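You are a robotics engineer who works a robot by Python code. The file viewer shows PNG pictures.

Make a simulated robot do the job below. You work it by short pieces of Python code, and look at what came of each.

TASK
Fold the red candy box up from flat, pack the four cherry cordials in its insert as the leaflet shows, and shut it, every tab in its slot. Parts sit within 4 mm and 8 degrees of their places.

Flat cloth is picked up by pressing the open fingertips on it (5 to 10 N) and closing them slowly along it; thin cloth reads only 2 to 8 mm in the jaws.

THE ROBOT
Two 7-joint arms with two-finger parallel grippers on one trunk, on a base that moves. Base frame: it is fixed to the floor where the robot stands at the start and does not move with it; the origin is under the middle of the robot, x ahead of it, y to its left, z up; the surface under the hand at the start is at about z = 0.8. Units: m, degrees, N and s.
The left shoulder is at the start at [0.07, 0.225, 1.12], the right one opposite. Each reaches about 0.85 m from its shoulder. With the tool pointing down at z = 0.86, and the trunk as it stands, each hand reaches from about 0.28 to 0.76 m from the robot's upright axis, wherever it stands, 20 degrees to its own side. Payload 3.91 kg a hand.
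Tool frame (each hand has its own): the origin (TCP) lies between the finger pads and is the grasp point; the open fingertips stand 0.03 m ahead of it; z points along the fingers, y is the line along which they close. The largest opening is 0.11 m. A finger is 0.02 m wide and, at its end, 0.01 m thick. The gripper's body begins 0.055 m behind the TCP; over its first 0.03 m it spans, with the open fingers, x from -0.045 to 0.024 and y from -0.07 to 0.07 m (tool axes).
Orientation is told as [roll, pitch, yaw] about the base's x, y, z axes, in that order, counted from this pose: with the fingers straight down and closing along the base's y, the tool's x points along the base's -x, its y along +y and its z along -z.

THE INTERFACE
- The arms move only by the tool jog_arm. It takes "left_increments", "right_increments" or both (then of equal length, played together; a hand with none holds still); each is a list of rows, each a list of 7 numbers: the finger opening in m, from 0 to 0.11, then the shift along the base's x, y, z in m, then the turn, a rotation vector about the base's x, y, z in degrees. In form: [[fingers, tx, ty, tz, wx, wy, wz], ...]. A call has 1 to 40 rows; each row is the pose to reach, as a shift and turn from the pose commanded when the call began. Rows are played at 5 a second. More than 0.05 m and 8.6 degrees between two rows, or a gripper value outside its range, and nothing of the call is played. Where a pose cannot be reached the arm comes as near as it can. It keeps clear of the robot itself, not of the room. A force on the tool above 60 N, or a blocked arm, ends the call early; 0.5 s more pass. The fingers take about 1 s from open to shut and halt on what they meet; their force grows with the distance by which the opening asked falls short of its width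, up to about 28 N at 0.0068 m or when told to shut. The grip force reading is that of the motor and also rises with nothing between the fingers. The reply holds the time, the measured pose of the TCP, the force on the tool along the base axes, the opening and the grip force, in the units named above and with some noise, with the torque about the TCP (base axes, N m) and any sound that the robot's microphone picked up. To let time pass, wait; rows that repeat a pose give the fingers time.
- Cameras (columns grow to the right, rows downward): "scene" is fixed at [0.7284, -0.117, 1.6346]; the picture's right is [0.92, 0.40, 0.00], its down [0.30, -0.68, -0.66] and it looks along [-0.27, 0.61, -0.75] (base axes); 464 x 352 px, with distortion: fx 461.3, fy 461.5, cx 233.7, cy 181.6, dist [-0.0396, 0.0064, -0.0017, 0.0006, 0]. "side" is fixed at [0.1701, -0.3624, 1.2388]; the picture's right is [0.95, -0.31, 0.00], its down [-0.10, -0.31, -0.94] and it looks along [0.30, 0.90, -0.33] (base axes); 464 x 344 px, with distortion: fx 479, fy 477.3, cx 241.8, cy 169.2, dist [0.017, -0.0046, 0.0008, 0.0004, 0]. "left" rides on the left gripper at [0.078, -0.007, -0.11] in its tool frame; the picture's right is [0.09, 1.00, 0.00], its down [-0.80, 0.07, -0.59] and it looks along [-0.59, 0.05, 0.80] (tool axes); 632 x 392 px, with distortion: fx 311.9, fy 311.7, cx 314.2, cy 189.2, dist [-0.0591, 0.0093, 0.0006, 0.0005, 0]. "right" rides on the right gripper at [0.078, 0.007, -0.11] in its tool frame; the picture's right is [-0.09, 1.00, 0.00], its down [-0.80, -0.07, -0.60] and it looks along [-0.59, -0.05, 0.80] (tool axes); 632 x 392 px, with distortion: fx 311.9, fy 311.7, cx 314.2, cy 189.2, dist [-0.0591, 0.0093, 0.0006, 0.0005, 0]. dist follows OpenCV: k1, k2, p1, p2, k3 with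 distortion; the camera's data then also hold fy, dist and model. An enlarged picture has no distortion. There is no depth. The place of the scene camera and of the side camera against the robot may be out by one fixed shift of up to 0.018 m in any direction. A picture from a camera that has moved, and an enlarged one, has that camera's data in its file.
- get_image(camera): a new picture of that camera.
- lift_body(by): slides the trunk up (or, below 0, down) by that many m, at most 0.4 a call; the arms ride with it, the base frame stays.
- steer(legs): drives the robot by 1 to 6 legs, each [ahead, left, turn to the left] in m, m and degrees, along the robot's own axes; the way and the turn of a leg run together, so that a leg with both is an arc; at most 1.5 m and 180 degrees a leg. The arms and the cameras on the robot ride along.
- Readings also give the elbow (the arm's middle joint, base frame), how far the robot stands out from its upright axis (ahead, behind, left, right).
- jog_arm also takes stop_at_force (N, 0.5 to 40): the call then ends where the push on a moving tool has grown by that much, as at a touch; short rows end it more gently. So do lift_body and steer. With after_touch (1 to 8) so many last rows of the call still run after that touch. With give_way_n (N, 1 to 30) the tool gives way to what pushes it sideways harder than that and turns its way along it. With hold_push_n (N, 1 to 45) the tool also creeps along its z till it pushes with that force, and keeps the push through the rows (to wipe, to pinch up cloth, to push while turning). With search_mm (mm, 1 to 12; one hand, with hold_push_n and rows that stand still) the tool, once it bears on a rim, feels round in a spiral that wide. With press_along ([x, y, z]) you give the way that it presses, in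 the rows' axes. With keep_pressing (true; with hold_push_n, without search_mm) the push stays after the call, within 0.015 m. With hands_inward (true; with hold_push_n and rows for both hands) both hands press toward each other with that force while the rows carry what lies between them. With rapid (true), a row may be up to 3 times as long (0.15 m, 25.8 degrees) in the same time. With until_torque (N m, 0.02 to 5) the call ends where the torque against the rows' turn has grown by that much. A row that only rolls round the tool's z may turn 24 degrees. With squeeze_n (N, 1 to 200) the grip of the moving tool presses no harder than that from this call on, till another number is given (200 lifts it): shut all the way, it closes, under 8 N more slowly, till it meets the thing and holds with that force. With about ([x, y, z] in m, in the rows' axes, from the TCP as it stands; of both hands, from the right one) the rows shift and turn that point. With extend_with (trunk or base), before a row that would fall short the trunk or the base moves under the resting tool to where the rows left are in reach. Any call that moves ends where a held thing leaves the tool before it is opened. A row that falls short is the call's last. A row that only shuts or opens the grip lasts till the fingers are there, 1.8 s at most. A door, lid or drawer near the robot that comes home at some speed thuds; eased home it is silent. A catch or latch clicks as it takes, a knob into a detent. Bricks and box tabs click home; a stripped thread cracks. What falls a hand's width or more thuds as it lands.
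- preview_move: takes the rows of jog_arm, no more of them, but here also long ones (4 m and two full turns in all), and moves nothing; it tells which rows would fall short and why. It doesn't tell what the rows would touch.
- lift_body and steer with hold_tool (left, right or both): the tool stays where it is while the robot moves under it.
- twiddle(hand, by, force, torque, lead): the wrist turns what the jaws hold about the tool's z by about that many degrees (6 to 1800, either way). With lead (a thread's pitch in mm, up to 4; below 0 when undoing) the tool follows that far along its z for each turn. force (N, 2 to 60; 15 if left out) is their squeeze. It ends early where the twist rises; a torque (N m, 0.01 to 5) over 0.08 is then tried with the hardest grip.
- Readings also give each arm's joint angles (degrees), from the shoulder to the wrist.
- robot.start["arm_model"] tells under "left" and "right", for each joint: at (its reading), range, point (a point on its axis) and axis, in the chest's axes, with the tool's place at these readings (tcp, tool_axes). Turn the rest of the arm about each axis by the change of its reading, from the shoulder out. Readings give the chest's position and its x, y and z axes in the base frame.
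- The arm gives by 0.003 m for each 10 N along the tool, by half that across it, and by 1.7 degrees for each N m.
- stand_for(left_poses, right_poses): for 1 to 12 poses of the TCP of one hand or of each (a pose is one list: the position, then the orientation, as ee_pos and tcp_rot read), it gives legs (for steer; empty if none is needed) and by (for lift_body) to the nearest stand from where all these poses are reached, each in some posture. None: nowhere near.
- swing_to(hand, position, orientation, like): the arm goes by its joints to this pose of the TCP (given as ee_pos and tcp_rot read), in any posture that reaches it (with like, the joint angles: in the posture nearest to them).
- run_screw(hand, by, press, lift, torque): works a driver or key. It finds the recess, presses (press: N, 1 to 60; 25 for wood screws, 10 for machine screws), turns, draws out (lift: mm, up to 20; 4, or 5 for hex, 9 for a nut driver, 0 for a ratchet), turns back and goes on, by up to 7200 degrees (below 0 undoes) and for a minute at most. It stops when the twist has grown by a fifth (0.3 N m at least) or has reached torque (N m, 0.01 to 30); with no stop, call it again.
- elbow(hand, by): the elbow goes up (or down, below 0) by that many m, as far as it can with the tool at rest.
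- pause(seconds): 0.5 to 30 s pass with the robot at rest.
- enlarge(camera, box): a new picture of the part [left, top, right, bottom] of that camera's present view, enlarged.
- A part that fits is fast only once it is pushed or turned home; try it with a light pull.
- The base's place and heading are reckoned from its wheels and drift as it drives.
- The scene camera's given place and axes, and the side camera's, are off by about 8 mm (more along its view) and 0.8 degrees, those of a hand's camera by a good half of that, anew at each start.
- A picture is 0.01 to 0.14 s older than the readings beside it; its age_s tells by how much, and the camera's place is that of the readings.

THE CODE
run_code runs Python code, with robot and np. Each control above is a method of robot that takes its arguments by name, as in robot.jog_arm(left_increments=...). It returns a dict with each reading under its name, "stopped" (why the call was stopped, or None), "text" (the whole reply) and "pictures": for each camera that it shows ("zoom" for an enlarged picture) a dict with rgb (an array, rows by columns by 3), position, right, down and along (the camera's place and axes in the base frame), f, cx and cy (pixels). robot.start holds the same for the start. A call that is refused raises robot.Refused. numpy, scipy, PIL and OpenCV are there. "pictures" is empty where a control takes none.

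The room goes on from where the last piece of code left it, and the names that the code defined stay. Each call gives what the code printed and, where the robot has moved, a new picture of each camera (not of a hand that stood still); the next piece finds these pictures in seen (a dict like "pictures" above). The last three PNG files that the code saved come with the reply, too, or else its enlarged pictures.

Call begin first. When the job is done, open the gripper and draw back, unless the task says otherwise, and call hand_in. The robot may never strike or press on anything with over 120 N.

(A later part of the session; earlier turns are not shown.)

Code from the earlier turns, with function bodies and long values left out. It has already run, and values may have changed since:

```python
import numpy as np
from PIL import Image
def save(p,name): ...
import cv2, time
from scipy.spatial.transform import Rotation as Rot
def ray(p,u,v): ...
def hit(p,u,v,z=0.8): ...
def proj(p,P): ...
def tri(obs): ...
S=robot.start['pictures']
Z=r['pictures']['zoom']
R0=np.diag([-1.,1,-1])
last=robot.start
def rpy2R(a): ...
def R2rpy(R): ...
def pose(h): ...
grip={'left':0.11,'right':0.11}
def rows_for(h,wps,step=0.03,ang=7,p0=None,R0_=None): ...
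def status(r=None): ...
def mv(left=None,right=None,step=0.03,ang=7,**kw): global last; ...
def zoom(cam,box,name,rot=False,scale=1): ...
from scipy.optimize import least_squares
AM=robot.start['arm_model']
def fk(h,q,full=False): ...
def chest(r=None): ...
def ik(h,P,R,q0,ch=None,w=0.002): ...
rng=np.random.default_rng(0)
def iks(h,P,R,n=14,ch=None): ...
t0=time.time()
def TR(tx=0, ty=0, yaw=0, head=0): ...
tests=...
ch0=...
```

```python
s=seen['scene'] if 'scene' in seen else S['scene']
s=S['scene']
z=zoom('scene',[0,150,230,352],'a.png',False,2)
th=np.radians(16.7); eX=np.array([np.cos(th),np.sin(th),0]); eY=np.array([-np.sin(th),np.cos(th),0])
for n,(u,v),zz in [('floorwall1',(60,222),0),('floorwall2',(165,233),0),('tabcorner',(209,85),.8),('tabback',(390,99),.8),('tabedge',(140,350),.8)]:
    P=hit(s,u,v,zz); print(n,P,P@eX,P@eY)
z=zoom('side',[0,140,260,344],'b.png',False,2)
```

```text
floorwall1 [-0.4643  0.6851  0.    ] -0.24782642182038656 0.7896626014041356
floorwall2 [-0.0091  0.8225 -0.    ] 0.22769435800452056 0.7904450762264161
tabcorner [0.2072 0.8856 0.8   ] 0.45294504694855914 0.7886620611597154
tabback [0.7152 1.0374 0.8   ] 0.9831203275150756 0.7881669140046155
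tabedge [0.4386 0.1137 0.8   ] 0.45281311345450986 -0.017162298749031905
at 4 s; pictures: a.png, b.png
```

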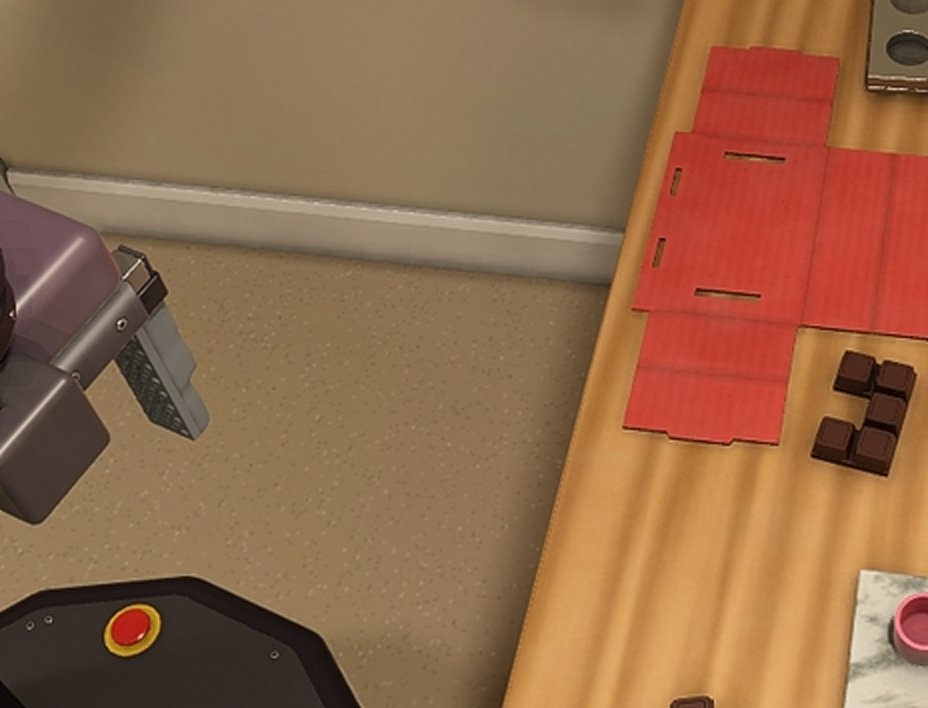

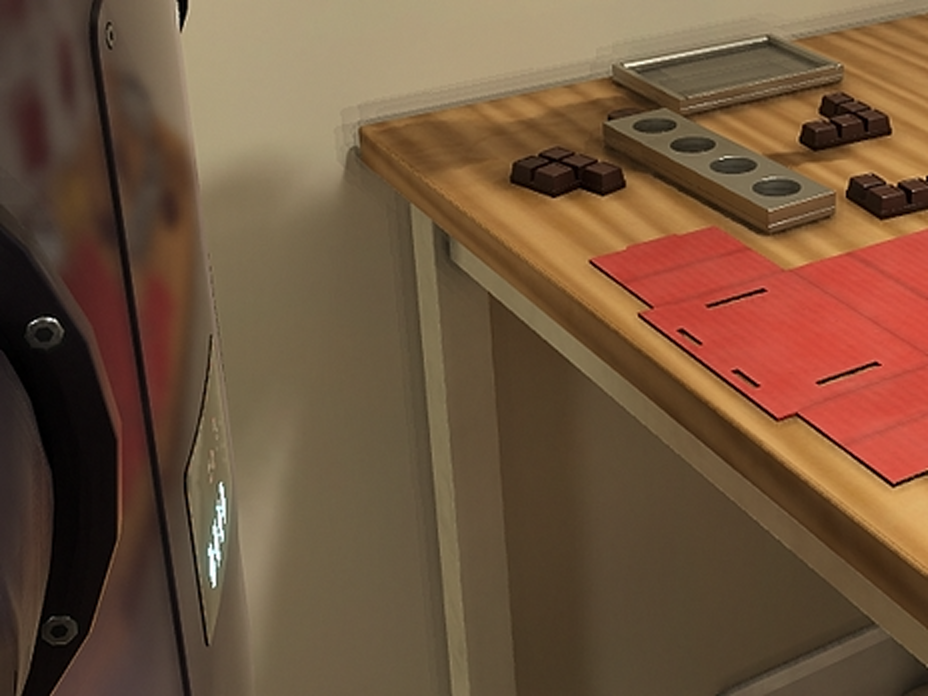

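```python
def fkJ(h,q):
    m=AM[h]; R=np.eye(3); t=np.zeros(3); pts=[];ax=[]
    for i in range(7):
        a=np.array(m['axis'][i],float); a/=np.linalg.norm(a); p=np.array(m['point'][i],float)
        pts.append(R@p+t); ax.append(R@a)
        Ri=cv2.Rodrigues(a*np.radians(q[i]-m['at'][i]))[0]
        t=R@(p-Ri@p)+t; R=R@Ri
    P=R@np.array(m['tcp'])+t; Rt=R@np.array(m['tool_axes'],float).T
    pts=np.array(pts);ax=np.array(ax)
    return P,Rt,pts,np.vstack([np.cross(ax,P-pts).T,ax.T])
def ik(h,P,R,q0,ch=None,it=80,null=1.0):
    c,C=ch or chest(); Pl=C.T@(np.array(P)-c); Rl=C.T@R
    rg=np.array(AM[h]['range']); q=np.clip(np.array(q0,float),rg[:,0]+.5,rg[:,1]-.5)
    W=np.array([1,1,1,.25,.25,.25])
    for k in range(it):
        p,r,pts,J=fkJ(h,q)
        e=np.r_[Pl-p,cv2.Rodrigues(Rl@r.T)[0].ravel()]*W; J=J*W[:,None]
        Ji=J.T@np.linalg.inv(J@J.T+1e-4*np.eye(6))
        g=(np.exp(-(q-rg[:,0])/12)-np.exp(-(rg[:,1]-q)/12))*0.15*null*(k<it-8)
        dq=Ji@e+(np.eye(7)-np.linalg.pinv(J)@J)@g
        dq*=min(1,0.3/max(np.abs(dq).max(),1e-9))
        q=np.clip(q+np.degrees(dq),rg[:,0],rg[:,1])
    return q,np.linalg.norm(e),np.min(np.minimum(q-rg[:,0],rg[:,1]-q)),pts@C.T+c
def iks(h,P,R,n=10,ch=None):
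    rg=np.array(AM[h]['range']); out=[]
    for i in range(n):
        q0=np.array([45,40,-75,90,-50,-10,rng.uniform(-150,150)]) if i<3 else rng.uniform(rg[:,0],rg[:,1])
        q,e,m,pts=ik(h,P,R,q0,ch)
        if e<0.001 and not any(np.abs(q-o[0]).max()<10 for o in out): out.append((q,m,pts[3]))
    return sorted(out,key=lambda o:-o[1])
last=robot.lift_body(by=0.22); print(last['text'])
P=[0.42,0.22,1.02];R=TR(-15,0,-90)
o=iks('left',P,R); print([(x[0].round(0).tolist(),round(x[1]),x[2].round(2).tolist()) for x in o])
```

```text
t: 7.3
left_ee_pos: [0.579, 0.6486, 1.3402]
left_tcp_rot: [0.4, -45.2, 16.5]
left_ft_force: [-1.2, 0.4, -0.3]
left_torque: [-0.04, -0.01, -0.02]
left_grip_width: 0.1099
left_grasp_force: 0.1
left_joint angles: [-13.5, 122.0, 6.6, 69.2, -43.8, 21.3, 114.2]
left_elbow: [0.1265, 0.4774, 1.4919]
right_ee_pos: [0.3967, -0.0009, 1.3884]
right_tcp_rot: [-0.1, 0.1, 0.0]
right_ft_force: [0.7, -0.1, 0.2]
right_torque: [0.0, 0.04, 0.01]
right_grip_width: 0.1099
right_grasp_force: 0.0
right_joint angles: [169.9, 3.6, -131.1, 97.0, -42.2, 75.1, -173.1]
right_elbow: [0.1351, -0.2297, 1.6315]
trunk travel left (down, up): [-0.835, 0.105]
robot x, y, heading: [-0.0012, -0.0005, -0.3]
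stands out: [0.625, 0.265, 0.719, 0.292]
chest position: [0.0042, 0.003, 1.3405]
chest axes: [[1.0, 0.0, -0.0033], [0.0, 1.0, -0.0025], [0.0033, 0.0025, 1.0]]
[([94.0, 63.0, -107.0, 114.0, -65.0, 6.0, 50.0], 19, [0.22, 0.48, 1.34])]
at 7 s; pictures: scene, right, left, side
```

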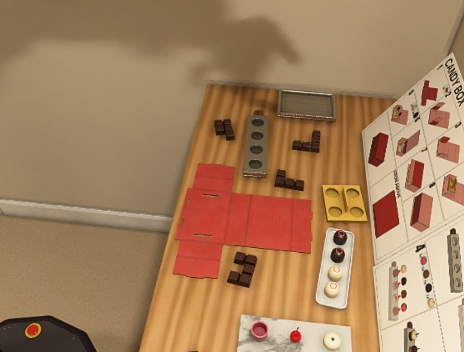

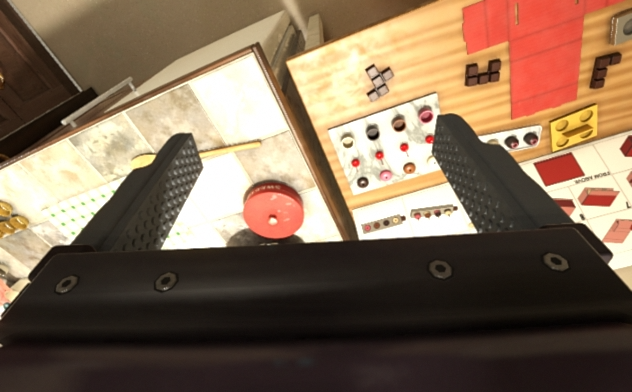

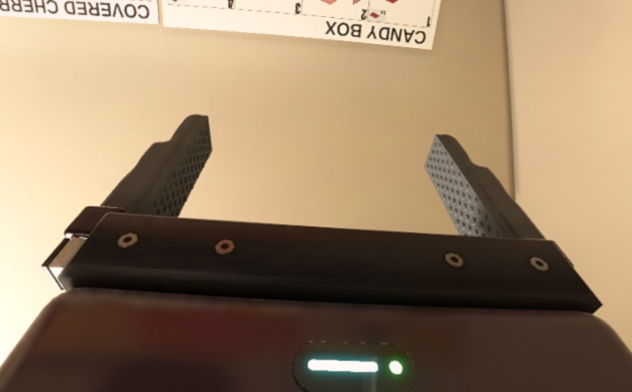

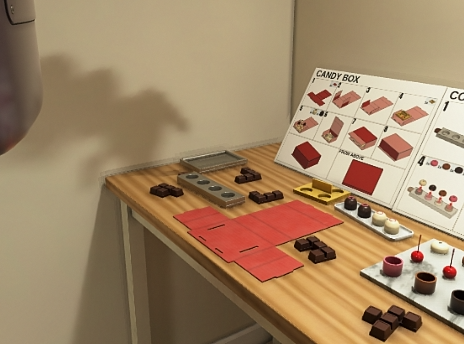

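```python
REF={k:seen[k] for k in seen}
P=[0.44,0.27,1.05];R=TR(-15,0,-90)
o=iks('left',P,R); print([(x[0].round(0).tolist(),round(x[1]),x[2].round(2).tolist()) for x in o])
def swing(h,P,R,like):
    global last
    last=robot.swing_to(hand=h,position=[float(x) for x in P],orientation=[float(x) for x in R2rpy(R)],like=[float(x) for x in like])
    return last
try:
    print(swing('left',P,R,[94,63,-107,110,-65,6,50])['text'])
except robot.Refused as e: print('refused',e)
```

```text
[([103.0, 67.0, -113.0, 109.0, -68.0, 13.0, 42.0], 16, [0.2, 0.49, 1.36])]
t: 11.8
left_ee_pos: [0.4397, 0.2701, 1.0477]
left_tcp_rot: [0.0, -15.2, -90.2]
left_ft_force: [-1.0, -0.3, -2.1]
left_torque: [-0.01, -0.01, -0.02]
left_grip_width: 0.1099
left_grasp_force: 0.0
left_joint angles: [90.5, 68.3, -97.9, 108.6, -73.0, 9.3, 40.7]
left_elbow: [0.199, 0.4966, 1.3432]
right_ee_pos: [0.3962, -0.0013, 1.3882]
right_tcp_rot: [-0.2, 0.2, 0.0]
right_ft_force: [0.5, 0.8, -1.5]
right_torque: [-0.02, 0.04, 0.04]
right_grip_width: 0.1099
right_grasp_force: 0.1
right_joint angles: [169.4, 3.7, -130.8, 97.6, -42.2, 74.4, -172.6]
right_elbow: [0.1363, -0.2278, 1.6358]
trunk travel left (down, up): [-0.84, 0.1]
robot x, y, heading: [-0.0012, -0.0005, -0.3]
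stands out: [0.509, 0.265, 0.568, 0.294]
chest position: [0.0043, 0.0016, 1.3455]
chest axes: [[1.0, 0.0, -0.0033], [0.0, 1.0, -0.0017], [0.0033, 0.0017, 1.0]]
at 12 s; pictures: scene, left, side
```

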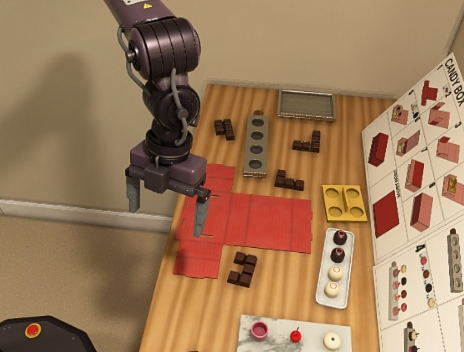

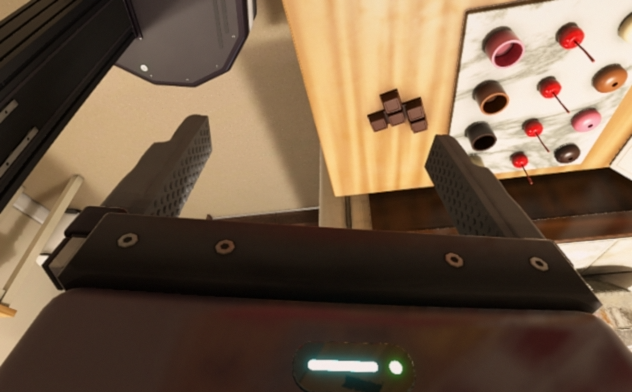

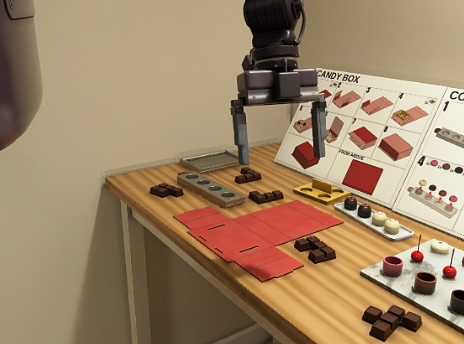

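```python
last=robot.steer(legs=[[0,0,17.2],[0.11,0.19,0]]); print(last['text'])
```

```text
t: 15.1
left_ee_pos: [0.3913, 0.5985, 1.0479]
left_tcp_rot: [0.0, -15.3, -73.2]
left_ft_force: [0.1, 0.8, 0.9]
left_torque: [0.02, -0.02, -0.03]
left_grip_width: 0.1099
left_grasp_force: 0.0
left_joint angles: [91.0, 68.6, -97.6, 109.1, -73.4, 9.5, 40.9]
left_elbow: [0.0946, 0.743, 1.3373]
right_ee_pos: [0.4293, 0.3265, 1.388]
right_tcp_rot: [-0.2, 0.2, 16.9]
right_ft_force: [-0.5, 0.3, 0.9]
right_torque: [-0.03, -0.03, -0.02]
right_grip_width: 0.1099
right_grasp_force: 0.0
right_joint angles: [169.9, 3.5, -131.0, 97.1, -42.2, 75.1, -172.9]
right_elbow: [0.2454, 0.033, 1.6358]
trunk travel left (down, up): [-0.835, 0.105]
robot x, y, heading: [0.0477, 0.2101, 17.1]
stands out: [0.51, 0.265, 0.57, 0.291]
chest position: [0.0528, 0.2161, 1.3412]
chest axes: [[0.9569, 0.2904, -0.0041], [-0.2904, 0.9569, -0.0029], [0.0031, 0.0039, 1.0]]
at 15 s; pictures: scene, right, left, side
```

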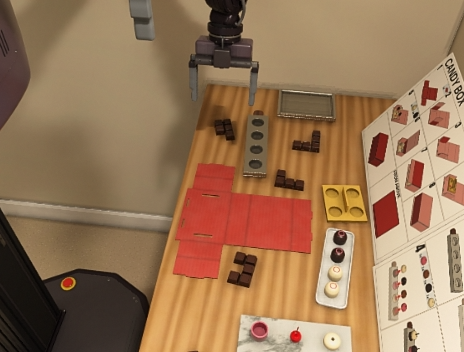

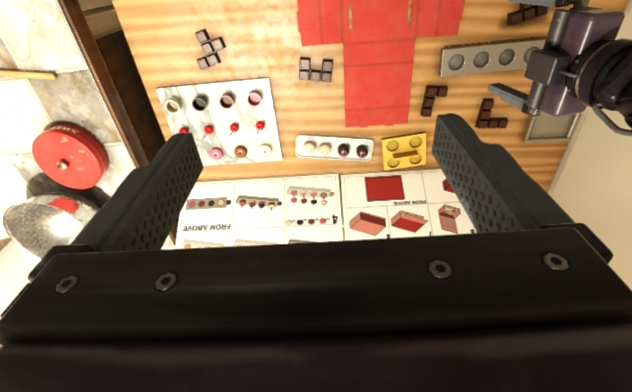

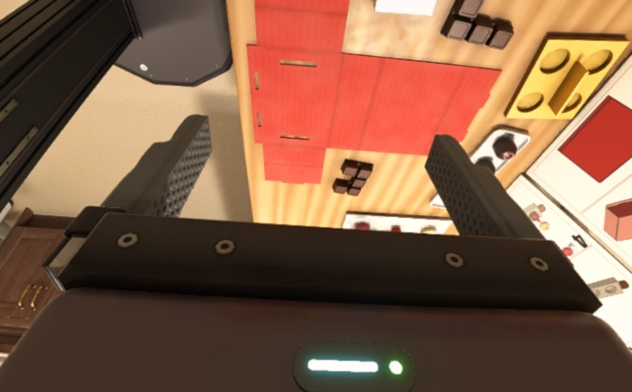

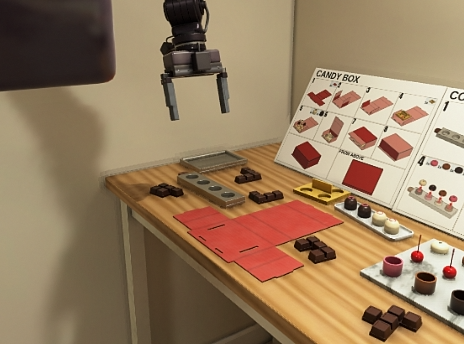

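```python
BO=np.array([0.359,0.4275,0.8]); BH=17.1
def RB(): return Rot.from_euler('z',BH,degrees=True).as_matrix()
def W(x,y=None,z=None):
    v=np.array(x,float) if y is None else np.array([x,y,z],float)
    return BO+v@RB().T
def B(P): return (np.array(P,float)-BO)@RB()
def T(tx=0,ty=0,yaw=0): return TR(tx,ty,yaw,BH)
def show(o): print([(x[0].round(0).tolist(),round(x[1]),B(x[2]).round(2).tolist()) for x in o])
P=W(0.07,-0.18,0.22);R=T(10,0,90)
o=iks('right',P,R); show(o)
try:
    print(swing('right',P,R,[85,35,-105,100,-65,0,60])['text'])
except robot.Refused as e: print('refused',e)
```

```text
[([100.0, 31.0, -114.0, 108.0, -60.0, 5.0, 76.0], 24, [-0.02, -0.48, 0.58])]
t: 20.4
left_ee_pos: [0.3911, 0.5967, 1.0479]
left_tcp_rot: [0.0, -15.3, -73.2]
left_ft_force: [-0.6, 0.4, 0.3]
left_torque: [0.01, -0.01, 0.01]
left_grip_width: 0.1099
left_grasp_force: 0.1
left_joint angles: [91.0, 68.8, -97.6, 109.1, -73.4, 9.5, 40.8]
left_elbow: [0.0944, 0.7455, 1.3396]
right_ee_pos: [0.4792, 0.2765, 1.0202]
right_tcp_rot: [0.1, -9.8, 107.1]
right_ft_force: [0.0, 0.4, -0.3]
right_torque: [0.04, 0.01, -0.02]
right_grip_width: 0.1099
right_grasp_force: 0.0
right_joint angles: [93.2, 32.9, -105.0, 108.0, -67.0, 0.9, 74.3]
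right_elbow: [0.4733, -0.0482, 1.3496]
trunk travel left (down, up): [-0.835, 0.105]
robot x, y, heading: [0.0476, 0.2099, 17.1]
stands out: [0.509, 0.265, 0.569, 0.439]
chest position: [0.0537, 0.2135, 1.3402]
chest axes: [[0.9569, 0.2903, -0.004], [-0.2903, 0.9569, -0.001], [0.0035, 0.0021, 1.0]]
at 20 s; pictures: scene, right, side
```

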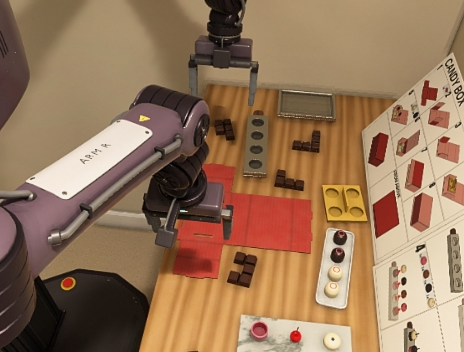

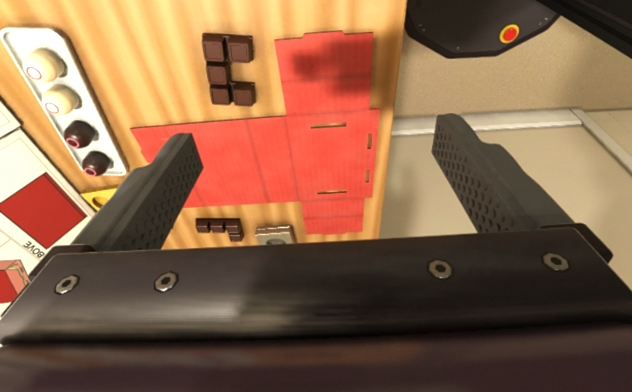

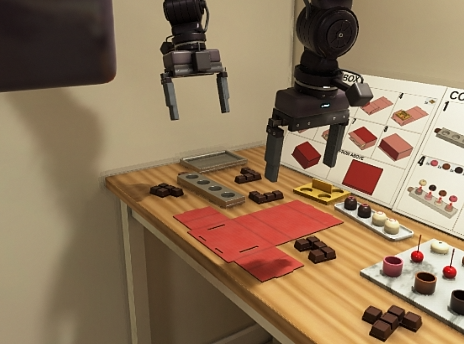

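```python
def go(h,wps,step=0.03,ang=7,check=True,**kw):
    global last
    rows=rows_for(h,wps,step,ang)
    if check:
        t=robot.preview_move(**{h+'_increments':rows[:40]})['text']
        if 'every row is in reach' not in t: print('PREVIEW',t); raise RuntimeError('unreachable')
    assert len(rows)<=40,len(rows)
    grip[h]=rows[-1][0]
    last=robot.jog_arm(**{h+'_increments':rows},**kw)
    if last['stopped'] and 'stop_at_force' not in kw: print('STOPPED',last['stopped'])
    for l in last['text'].split('\n'):
        if any(k in l.lower() for k in('sound','click','thud','reach','heard','microph')): print('>>',l)
    return last
def snap(cam):
    global last
    r=robot.get_image(camera=cam); p=dict(r['pictures'][cam]); p['cam']=cam
    return p
def st(h=None):
    for hh in([h] if h else ['left','right']):
        p,R=pose(hh)
        print(hh,'B',(B(p)*1000).round(1),'tip',(B(p+0.03*R[:,2])*1000).round(1),'rpy',R2rpy(RB().T@R).round(1),'F',(np.array(last[hh+'_ft_force'])@RB()).round(1),'w',last[hh+'_grip_width'],'g',last[hh+'_grasp_force'],'q',np.round(last[hh+'_joint angles']).astype(int).tolist())
CAL=[]
def calshot(h):
    global last
    last=robot.pause(seconds=0.5)
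    p=snap(h); p['tcp']=pose(h); CAL.append(p)
go('left',[(W(0.06,0.30,0.25),T(-15,0,-90))])
for P,R in [(W(0.09,-0.14,0.17),T(5,0,90)),(W(0.09,-0.10,0.10),T(20,0,90)),(W(0.07,-0.12,0.24),T(0,0,90)),(W(0.0,-0.08,0.20),T(5,0,45)),(W(0.0,0.0,0.19),T(10,0,10)),(W(0.17,-0.10,0.18),T(10,0,130))]:
    go('right',[(P,R)]); calshot('right'); st('right')
go('right',[(W(0.07,-0.25,0.22),T(10,0,90))])
def sheet(ps,name,cols=3,sc=0.66):
    ims=[cv2.resize(np.asarray(p['rgb'] if isinstance(p,dict) else p).astype(np.uint8),None,fx=sc,fy=sc,interpolation=cv2.INTER_AREA) for p in ps]
    while len(ims)%cols: ims.append(ims[0]*0)
    Image.fromarray(np.vstack([np.hstack(ims[i:i+cols]) for i in range(0,len(ims),cols)])).save(name)
sheet(CAL,'a.png')
```

```text
right B [  90.1 -140.4  169.4] tip [  90.1 -137.7  139.5] rpy [ 0.  -5.2 89.6] F [-0.8  0.1  0.3] w 0.1099 g 0.0 q [88, 19, -108, 94, -67, -2, 74]
right B [  90.1 -100.    99.9] tip [ 90.  -89.8  71.7] rpy [  0.  -19.9  90.2] F [ 1.1 -0.1  0.8] w 0.1099 g 0.0 q [76, 21, -108, 88, -48, -3, 63]
right B [  69.6 -121.2  240.7] tip [  69.7 -121.2  210.7] rpy [-0.1 -0.1 90.1] F [ 0.6 -0.2 -0.4] w 0.1099 g 0.0 q [100, 13, -108, 99, -73, 7, 85]
right B [  0.7 -78.1 199.3] tip [  0.7 -75.4 169.4] rpy [ 3.5 -3.6 44.8] F [-0.3  0.1  0. ] w 0.1099 g 0.1 q [92, 10, -106, 106, -69, -4, 140]
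right B [ -0.7  -1.8 190. ] tip [ -0.9   3.5 160.5] rpy [10.  -1.5  9.8] F [-0.1  0.3  0.2] w 0.1099 g 0.1 q [84, 2, -101, 95, -69, -7, 172]
right B [170.6 -98.8 180.3] tip [170.5 -93.6 150.8] rpy [ -6.4  -7.8 130.5] F [0.4 0.1 0.3] w 0.1099 g 0.0 q [101, 4, -128, 76, -46, 21, 37]
at 38 s; pictures: scene, right, left, side, a.png
```

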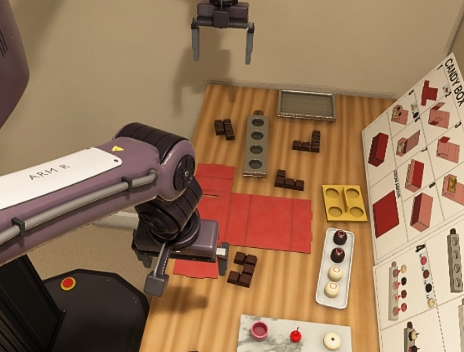

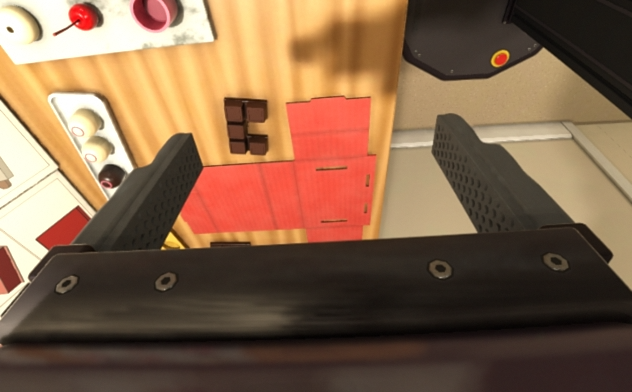

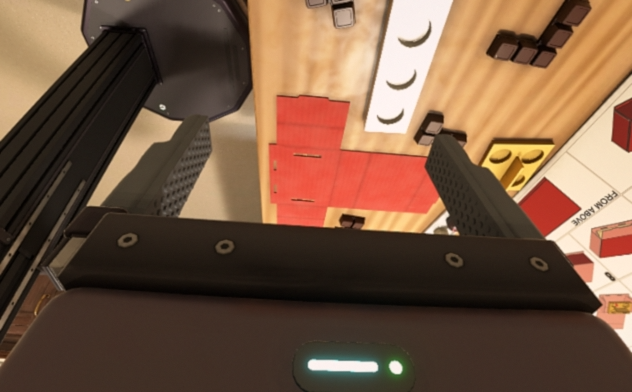

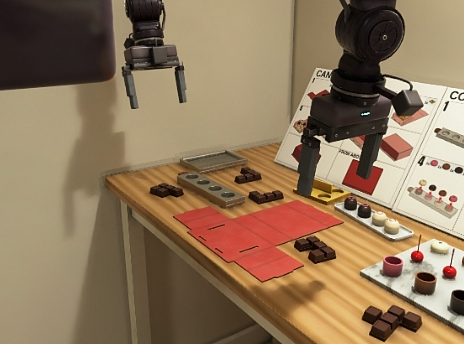

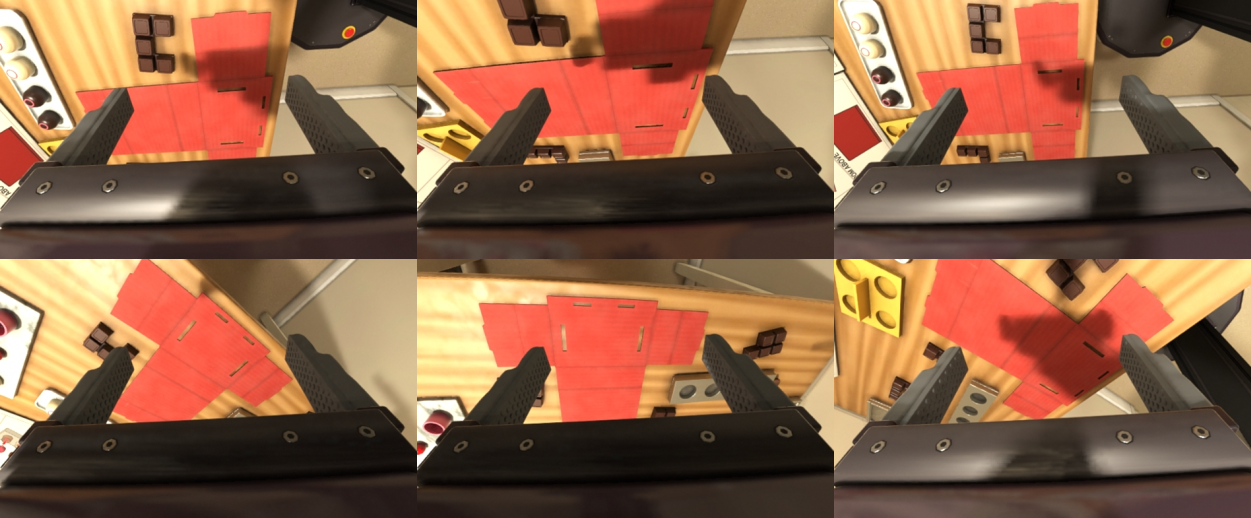

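```python
for P,R in [(W(0.07,0.14,0.17),T(-5,0,-90)),(W(0.08,0.11,0.10),T(-20,0,-90)),(W(0.07,0.13,0.22),T(-5,0,-90)),(W(0.0,0.08,0.19),T(-12,0,-45)),(W(0.0,0.02,0.17),T(-15,0,-5)),(W(0.17,0.10,0.18),T(-10,0,-130))]:
    go('left',[(P,R)]); calshot('left'); st('left')
go('left',[(W(0.07,0.22,0.20),T(-15,0,-90))])
sheet(CAL[6:],'a.png')
def ortho(p,x0,x1,y0,y1,z=0.003,s=3000):
    # picture up = +X (back), left = +Y
    xs=np.arange(x1,x0,-1/s); ys=np.arange(y1,y0,-1/s)
    X,Y=np.meshgrid(xs,ys,indexing='ij')
    P=W(np.stack([X.ravel(),Y.ravel(),np.full(X.size,z)],1))
    uv=proj2(p,P).reshape(*X.shape,2).astype(np.float32)
    return cv2.remap(np.asarray(p['rgb']).astype(np.uint8),uv[...,0],uv[...,1],cv2.INTER_CUBIC)
def proj2(p,P):
    P=np.atleast_2d(np.array(P,float))-np.array(p['position'])
    zc=P@np.array(p['along']); x=P@np.array(p['right'])/zc; y=P@np.array(p['down'])/zc
    if p.get('dist') is not None:
        k1,k2,p1,p2,k3=p['dist']; r2=x*x+y*y; a=1+k1*r2+k2*r2*r2+k3*r2**3
        x,y=x*a+2*p1*x*y+p2*(r2+2*x*x),y*a+p1*(r2+2*y*y)+2*p2*x*y
    return np.stack([p['f']*x+p['cx'],p.get('fy',p['f'])*y+p['cy']],1)
proj=proj2
Image.fromarray(ortho(Z,-0.02,0.32,-0.19,0.19)).save('b.png')
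```

```text
left B [ 69.3 138.2 171.7] tip [ 69.3 135.7 141.8] rpy [  0.   -4.9 -90.3] F [ 0.1 -0.2  1. ] w 0.1099 g 0.0 q [85, 60, -104, 108, -70, -4, 46]
left B [ 82.4 113.9 101.8] tip [ 82.5 103.6  73.6] rpy [  0.2 -20.1 -90.1] F [ 0.1 -0.2  0.4] w 0.1099 g 0.0 q [73, 59, -104, 97, -51, 4, 35]
left B [ 68.6 128.7 216.7] tip [ 68.5 126.2 186.8] rpy [ -0.2  -4.8 -89.8] F [ 0.5 -0.1  0.1] w 0.1099 g 0.0 q [87, 60, -99, 111, -76, -2, 50]
left B [ -1.6  78.9 193.5] tip [ -1.7  72.7 164.1] rpy [ -8.6  -8.3 -44.3] F [ 0.5 -0.8  0.3] w 0.1099 g 0.0 q [77, 65, -95, 124, -68, -8, 101]
left B [  3.4  19.7 168.6] tip [  3.5  12.  139.6] rpy [-14.7  -1.4  -4.9] F [-0.7  0.5  0.9] w 0.1099 g 0.1 q [72, 56, -94, 121, -64, -12, 145]
left B [166.2  99.8 179.3] tip [165.8  94.5 149.8] rpy [   6.1   -8.3 -130.4] F [ 0.5 -0.6 -0.1] w 0.1099 g 0.0 q [90, 44, -110, 86, -64, 9, 3]
at 55 s; pictures: scene, left, side, a.png, b.png
```

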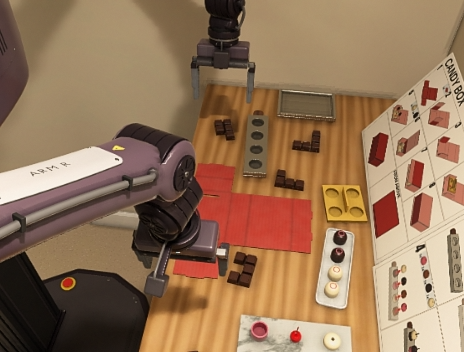

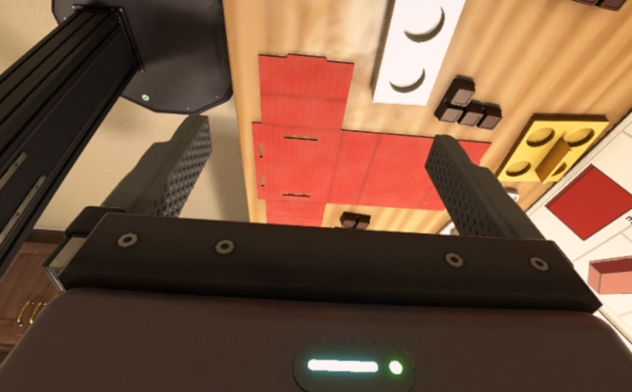

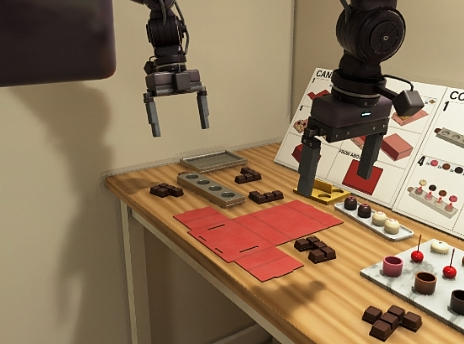

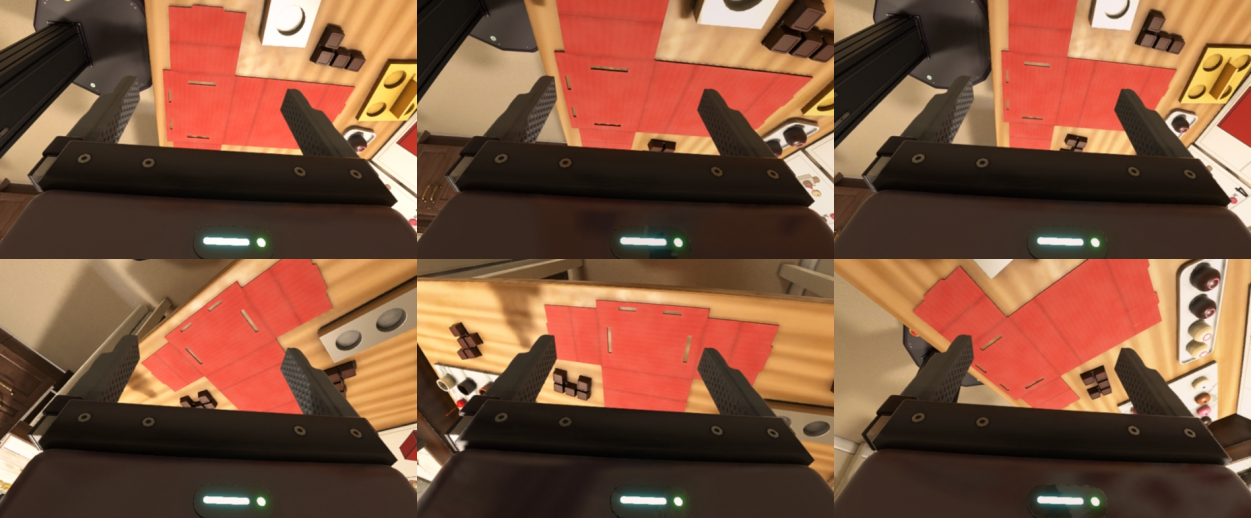

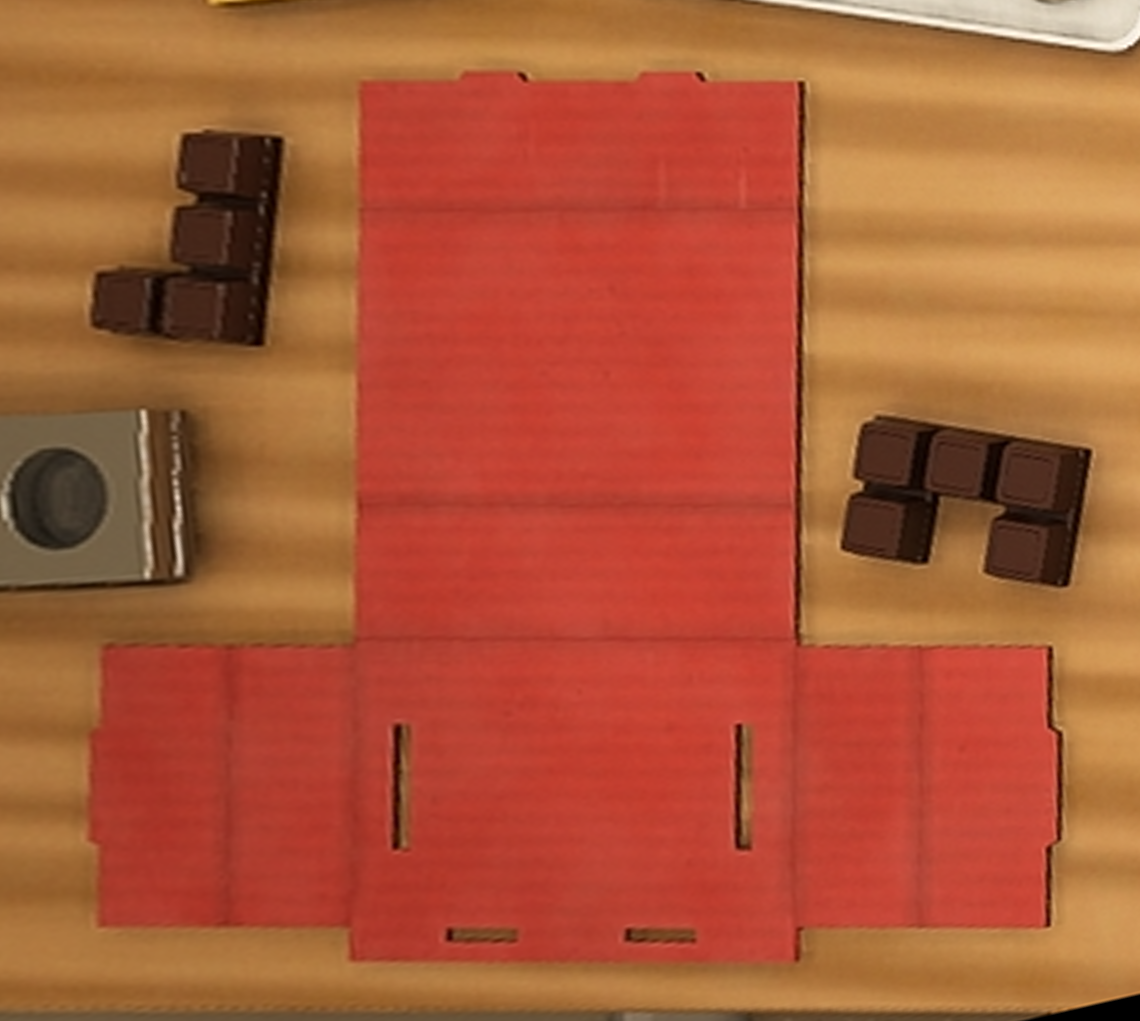

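```python
from scipy.ndimage import map_coordinates
def corr(p,c):
    # c: 3 shift (m) + 3 rotvec (rad), both in the camera's own axes
    A=np.stack([p['right'],p['down'],p['along']],1).astype(float)
    A2=A@cv2.Rodrigues(np.array(c[3:6],float))[0]
    q=dict(p); q['position']=np.array(p['position'])+A@np.array(c[:3]); q['right'],q['down'],q['along']=A2.T
    return q
def outline(d):
    w,xs0,xs1,ys,xe=d
    E=[]  # (a,b,outward normal)
    E.append(((0,-w+.004),(0,w-.004),(-1,0)))
    for s in(1,-1):
        E+= [((xs0,s*(w+.005)),(xs0,s*(ys-.004)),(-1,0)),((xs1,s*(w+.005)),(xs1,s*(ys-.004)),(1,0)),
             ((xs0+.003,s*ys),(.034,s*ys),(0,s)),((.082,s*ys),(xs1-.003,s*ys),(0,s)),
             ((xs1+.006,s*w),(xe-.004,s*w),(0,s)),((xe,s*.046),(xe,s*(w-.004)),(1,0))]
    E.append(((xe,-.014),(xe,.014),(1,0)))
    return E
d0=[.0738,.0113,.105,.157,.293]
NS=[max(2,int(np.linalg.norm(np.subtract(a,b))/0.006)) for a,b,n in outline(d0)]
def samples(d,bp):
    Ps=[];Ns=[]
    for (a,b,n),k in zip(outline(d),NS):
        t=np.linspace(0,1,k)[:,None]; Ps.append(np.array(a)*(1-t)+np.array(b)*t); Ns.append(np.tile(n,(k,1)))
    Ps=np.vstack(Ps);Ns=np.vstack(Ns).astype(float)
    c,s=np.cos(bp[3]),np.sin(bp[3]);R2=np.array([[c,-s],[s,c]])
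    return np.c_[Ps@R2.T+bp[:2],np.full(len(Ps),bp[2])],np.c_[Ns@R2.T,np.zeros(len(Ps))]
def redness(p):
    im=np.asarray(p['rgb']).astype(float); return im[...,0]-1.4*im[...,1]
def fmask(cam):
    m=np.zeros((392,632),np.uint8)
    if cam=='left': polys=[[(85,215),(150,138),(188,110),(214,112),(217,152),(185,222)],[(420,160),(433,128),(456,132),(500,170),(545,245),(455,240)],[(0,250),(60,200),(110,207),(560,233),(632,280),(632,392),(0,392)]]
    else: polys=[[(50,245),(130,162),(172,128),(196,128),(208,168),(165,255)],[(427,152),(433,110),(462,108),(508,148),(565,228),(472,238)],[(0,270),(45,240),(590,217),(632,250),(632,392),(0,392)]]
    for pl in polys: cv2.fillPoly(m,[np.array(pl,np.int32)],1)
    return cv2.dilate(m,np.ones((7,7),np.uint8))
FM={h:fmask(h) for h in('left','right')}
def find_edges(p,P,N,rad,mask=None,meas=None):
    m=redness(p) if meas is None else meas; H,Wd=m.shape
    uv=proj(p,P); Tn=np.cross(N,[0,0,1.]) if N.shape[1]==3 else None
    tt=proj(p,P+Tn*1e-3)-uv; nn=proj(p,P+N*1e-3)-uv
    n=np.c_[tt[:,1],-tt[:,0]]; n/=np.linalg.norm(n,axis=1)[:,None]; n*=np.sign((n*nn).sum(1))[:,None]
    ts=np.arange(-rad-3,rad+3.01,0.25); out=[]
    for i in range(len(P)):
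        pts=uv[i]+ts[:,None]*n[i]
        if pts.min()<1 or pts[:,0].max()>Wd-2 or pts[:,1].max()>H-2: continue
        v=map_coordinates(m,[pts[:,1],pts[:,0]],order=1)
        g=v[:-8]-v[8:]; k=np.argmax(g[8:-8])+8+4
        hi=v[k-12:k-8].mean(); lo=v[k+8:k+12].mean()
        if hi<35 or hi-lo<0.55*hi: continue
        seg=v[k-8:k+9]; j=np.where(seg<(hi+lo)/2)[0]
        if len(j)==0 or j[0]==0: continue
        j=j[0]; t=ts[k-8+j-1]+0.25*(seg[j-1]-(hi+lo)/2)/(seg[j-1]-seg[j])
        e=uv[i]+t*n[i]
        if mask is not None and mask[int(e[1]),int(e[0])]: continue
        out.append((i,*e,*n[i]))
    return np.array(out).reshape(-1,5)
x=np.r_[BO[0],BO[1],0.803,np.radians(BH),d0,np.zeros(12),np.zeros(6*len(CAL))]
def camof(x,k):
    p=CAL[k]; c=x[9:15] if p['cam']=='left' else x[15:21]
    return corr(p,c+x[21+6*k:27+6*k])
for rad in(14,8,4,3):
    P,N=samples(x[4:9],x[:4]); OB=[find_edges(camof(x,k),P,N,rad,FM[CAL[k]['cam']]) for k in range(len(CAL))]
    def res(x):
        P,N=samples(x[4:9],x[:4]); r=[]
        for k,o in enumerate(OB):
            e=((proj(camof(x,k),P[o[:,0].astype(int)])-o[:,1:3])*o[:,3:5]).sum(1); r.append(np.sign(e)*np.sqrt(np.log1p((e/ (rad/4))**2))*(rad/4))
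        pr=np.tile([.003]*3+[.006]*3,2); pe=np.tile([.0003]*3+[.0012]*3,len(CAL))
        return np.r_[np.concatenate(r),x[9:21]/pr,x[21:]/pe]
    sol=least_squares(res,x,x_scale=1e-3,max_nfev=15); x=sol.x
    n=sum(len(o) for o in OB); print(rad,n,np.sqrt(np.mean(sol.fun[:n]**2)).round(3),x[:3],np.degrees(x[3]).round(2),x[4:9]*1000)
print('left',x[9:12]*1000,np.degrees(x[12:15]));print('right',x[15:18]*1000,np.degrees(x[18:21]))
print((x[21:].reshape(-1,6)*[1000,1000,1000,57,57,57]).round(2))
cov=np.linalg.inv(sol.jac.T@sol.jac); print(np.sqrt(np.diag(cov))[:21]*1000)
```

```text
14 1128 0.781 [0.3594 0.4334 0.8013] 17.0 [ 74.6843  11.5514 106.5259 160.407  297.5471]
8 1164 0.186 [0.3595 0.4335 0.8013] 16.96 [ 74.6495  11.6268 106.4763 160.2571 297.3162]
4 1183 0.182 [0.3595 0.4335 0.8012] 16.95 [ 74.6443  11.6246 106.478  160.1902 297.2845]
3 1183 0.178 [0.3595 0.4335 0.8012] 16.95 [ 74.6647  11.6282 106.5066 160.2307 297.3476]
left [-4.1568  3.5492  1.0697] [-0.0639  0.1125 -0.0093]
right [ 0.5805  0.7765 11.3693] [-0.2311  0.1217 -0.4958]
[[-0.04  0.06 -0.11 -0.01 -0.01 -0.02]
 [ 0.   -0.25  0.11  0.07  0.01  0.  ]
 [ 0.21  0.07 -0.21 -0.02  0.07  0.  ]
 [-0.18  0.02  0.05 -0.   -0.06 -0.01]
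 [ 0.11  0.18  0.16 -0.06  0.04 -0.  ]
 [-0.1  -0.05  0.12  0.02 -0.05 -0.  ]
 [ 0.25 -0.16 -0.01  0.05  0.04  0.03]
 [-0.48  0.18  0.23 -0.04 -0.11 -0.02]
 [ 0.06 -0.09 -0.13  0.03  0.01  0.  ]
 [ 0.21 -0.04 -0.01  0.01  0.08 -0.01]
 [-0.06 -0.08 -0.04  0.01 -0.02 -0.01]
 [-0.02  0.21 -0.04 -0.06 -0.01  0.01]]
[0.4942 0.394  1.1901 2.85   0.3336 0.114  0.4845 0.6983 1.3136 0.7993 0.9141 1.1414 1.5931 2.3755 2.286  0.7728 0.9597 1.1171 1.5781 2.2965 2.3011]
at 55 s; pictures: none, as the robot has not moved
```

```python
XF=x.copy(); CC={'left':x[9:15].copy(),'right':x[15:21].copy()}; D=x[4:9].copy()
BO=np.array([x[0],x[1],x[2]-0.003]); BH=float(np.degrees(x[3])); BO0=BO.copy(); BH0=BH
Pm,Nm=samples(D,XF[:4])
for cam in('scene','side'):
    p=REF[cam]; c=np.zeros(6)
    for rad in(10,5,3):
        o=find_edges(corr(p,c),Pm,Nm,rad)
        def res(c):
            e=((proj(corr(p,c),Pm[o[:,0].astype(int)])-o[:,1:3])*o[:,3:5]).sum(1)
            return np.r_[np.sign(e)*np.sqrt(np.log1p((e/(rad/4))**2))*(rad/4)/.3,c/np.array([.012]*3+[.01]*3)]
        sol=least_squares(res,c,x_scale=1e-3); c=sol.x
    print(cam,len(o),np.sqrt(np.mean(sol.fun[:-6]**2))*.3,c[:3]*1000,np.degrees(c[3:])); CC[cam]=c
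def snap(cam):
    p=dict(robot.get_image(camera=cam)['pictures'][cam]); p['cam']=cam
    return corr(p,CC[cam])
def zsnap(cam,box):
    p=dict(robot.enlarge(camera=cam,box=[int(b) for b in box])['pictures']['zoom']); p['cam']=cam
    return corr(p,CC[cam])
def grid(im,x0,x1,y0,y1,s,d=0.01):
    im=np.ascontiguousarray(im)
    for X in np.arange(np.ceil(x0/d)*d,x1,d):
        r=int(round((x1-X)*s)); cv2.line(im,(0,r),(12,r),(0,255,255),1); cv2.putText(im,str(int(round(X*1000))),(14,r+4),0,0.4,(0,255,255),1)
    for Y in np.arange(np.ceil(y0/d)*d,y1,d):
        c=int(round((y1-Y)*s)); cv2.line(im,(c,0),(c,12),(0,255,255),1); cv2.putText(im,str(int(round(Y*1000))),(c-10,24),0,0.35,(0,255,255),1)
    return im
p=camof(XF,4)
Image.fromarray(grid(ortho(p,-0.01,0.17,-0.17,0.17,s=4000),-0.01,0.17,-0.17,0.17,4000)).save('a.png')
p=camof(XF,5)
Image.fromarray(grid(ortho(p,0.09,0.31,-0.09,0.09,s=4000),0.09,0.31,-0.09,0.09,4000)).save('b.png')
print(BO,BH)
```

```text
scene 151 0.1454497593013593 [-3.9919 -7.66   -6.4973] [-0.1668  0.4861 -0.3179]
side 142 0.16388220659739436 [-2.7051  4.7645  7.1339] [ 0.2202  0.1291 -0.2883]
[0.3595 0.4335 0.7982] 16.946946122860655
at 55 s; pictures: a.png, b.png
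```

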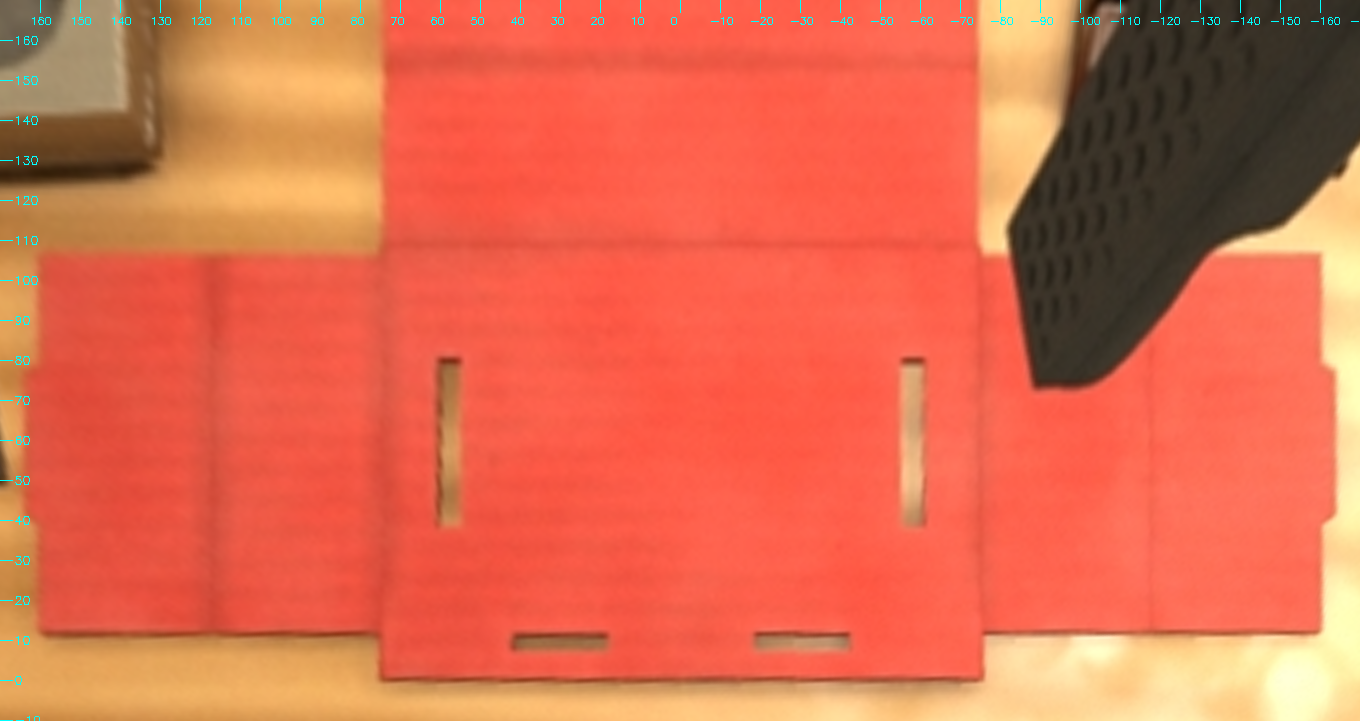

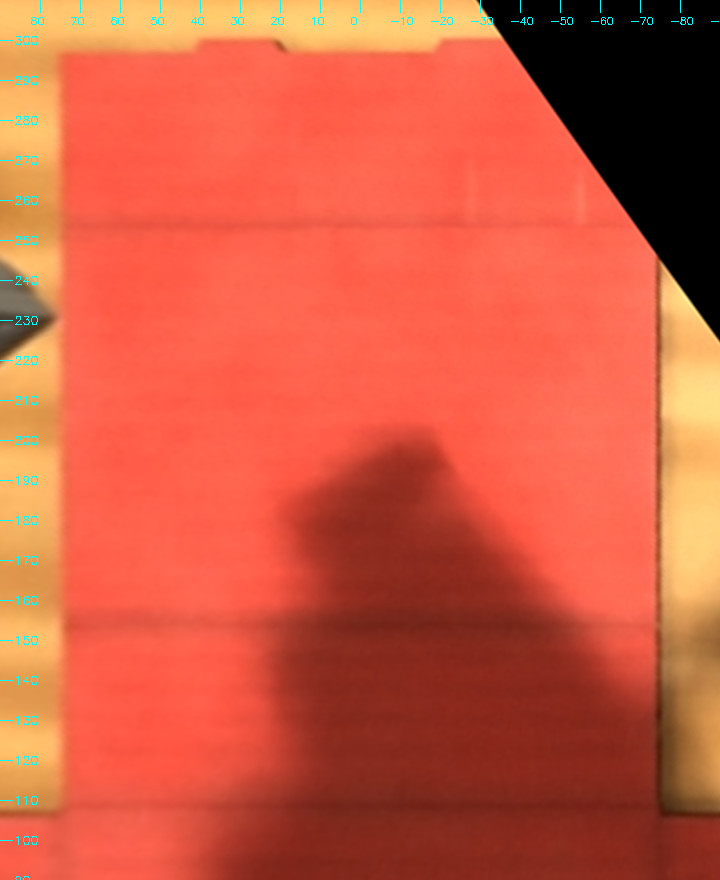

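```python
go('left',[(W(0.059,0.150,0.10),T(0,0,-90),0.104)]); st('left')
p=zsnap('left',[230,0,470,150]); 
Image.fromarray(grid(ortho(p,0.0,0.20,0.06,0.24,z=0,s=4000),0,0.2,0.06,0.24,4000)).save('a.png')
sd=corr(REF['side'],CC['side'])
u,v=proj(sd,W(0.059,0.15,0.075))[0]
p2=zsnap('side',[u-45,v-35,u+45,v+35]); 
def sv(p,name,sc=2,pts=None):
    im=cv2.resize(np.asarray(p['rgb']).astype(np.uint8),None,fx=sc,fy=sc,interpolation=cv2.INTER_CUBIC)
    if pts is not None:
        for q in proj(p,pts): cv2.circle(im,(int((q[0]+.5)*sc),int((q[1]+.5)*sc)),2,(0,255,255),-1)
    Image.fromarray(im).save(name)
def tipcorners(h):
    P,R=pose(h); w=last[h+'_grip_width']/2
    return np.array([P+R@[a,s*(w+b),0.03] for a in(-.01,.01) for s in(1,-1) for b in(0,.01)])
sv(p2,'b.png',2,tipcorners('left'))
p3=snap('left'); sv(p3,'c.png',2,tipcorners('left'))
```

```text
left B [ 61.2 148.3 102.6] tip [ 61.2 148.3  72.6] rpy [  0.    0.  -90.2] F [-0.3  0.3  0.2] w 0.1042 g 0.1 q [82, 55, -114, 101, -61, -11, 45]
at 57 s; pictures: scene, left, side, a.png, b.png, c.png
```

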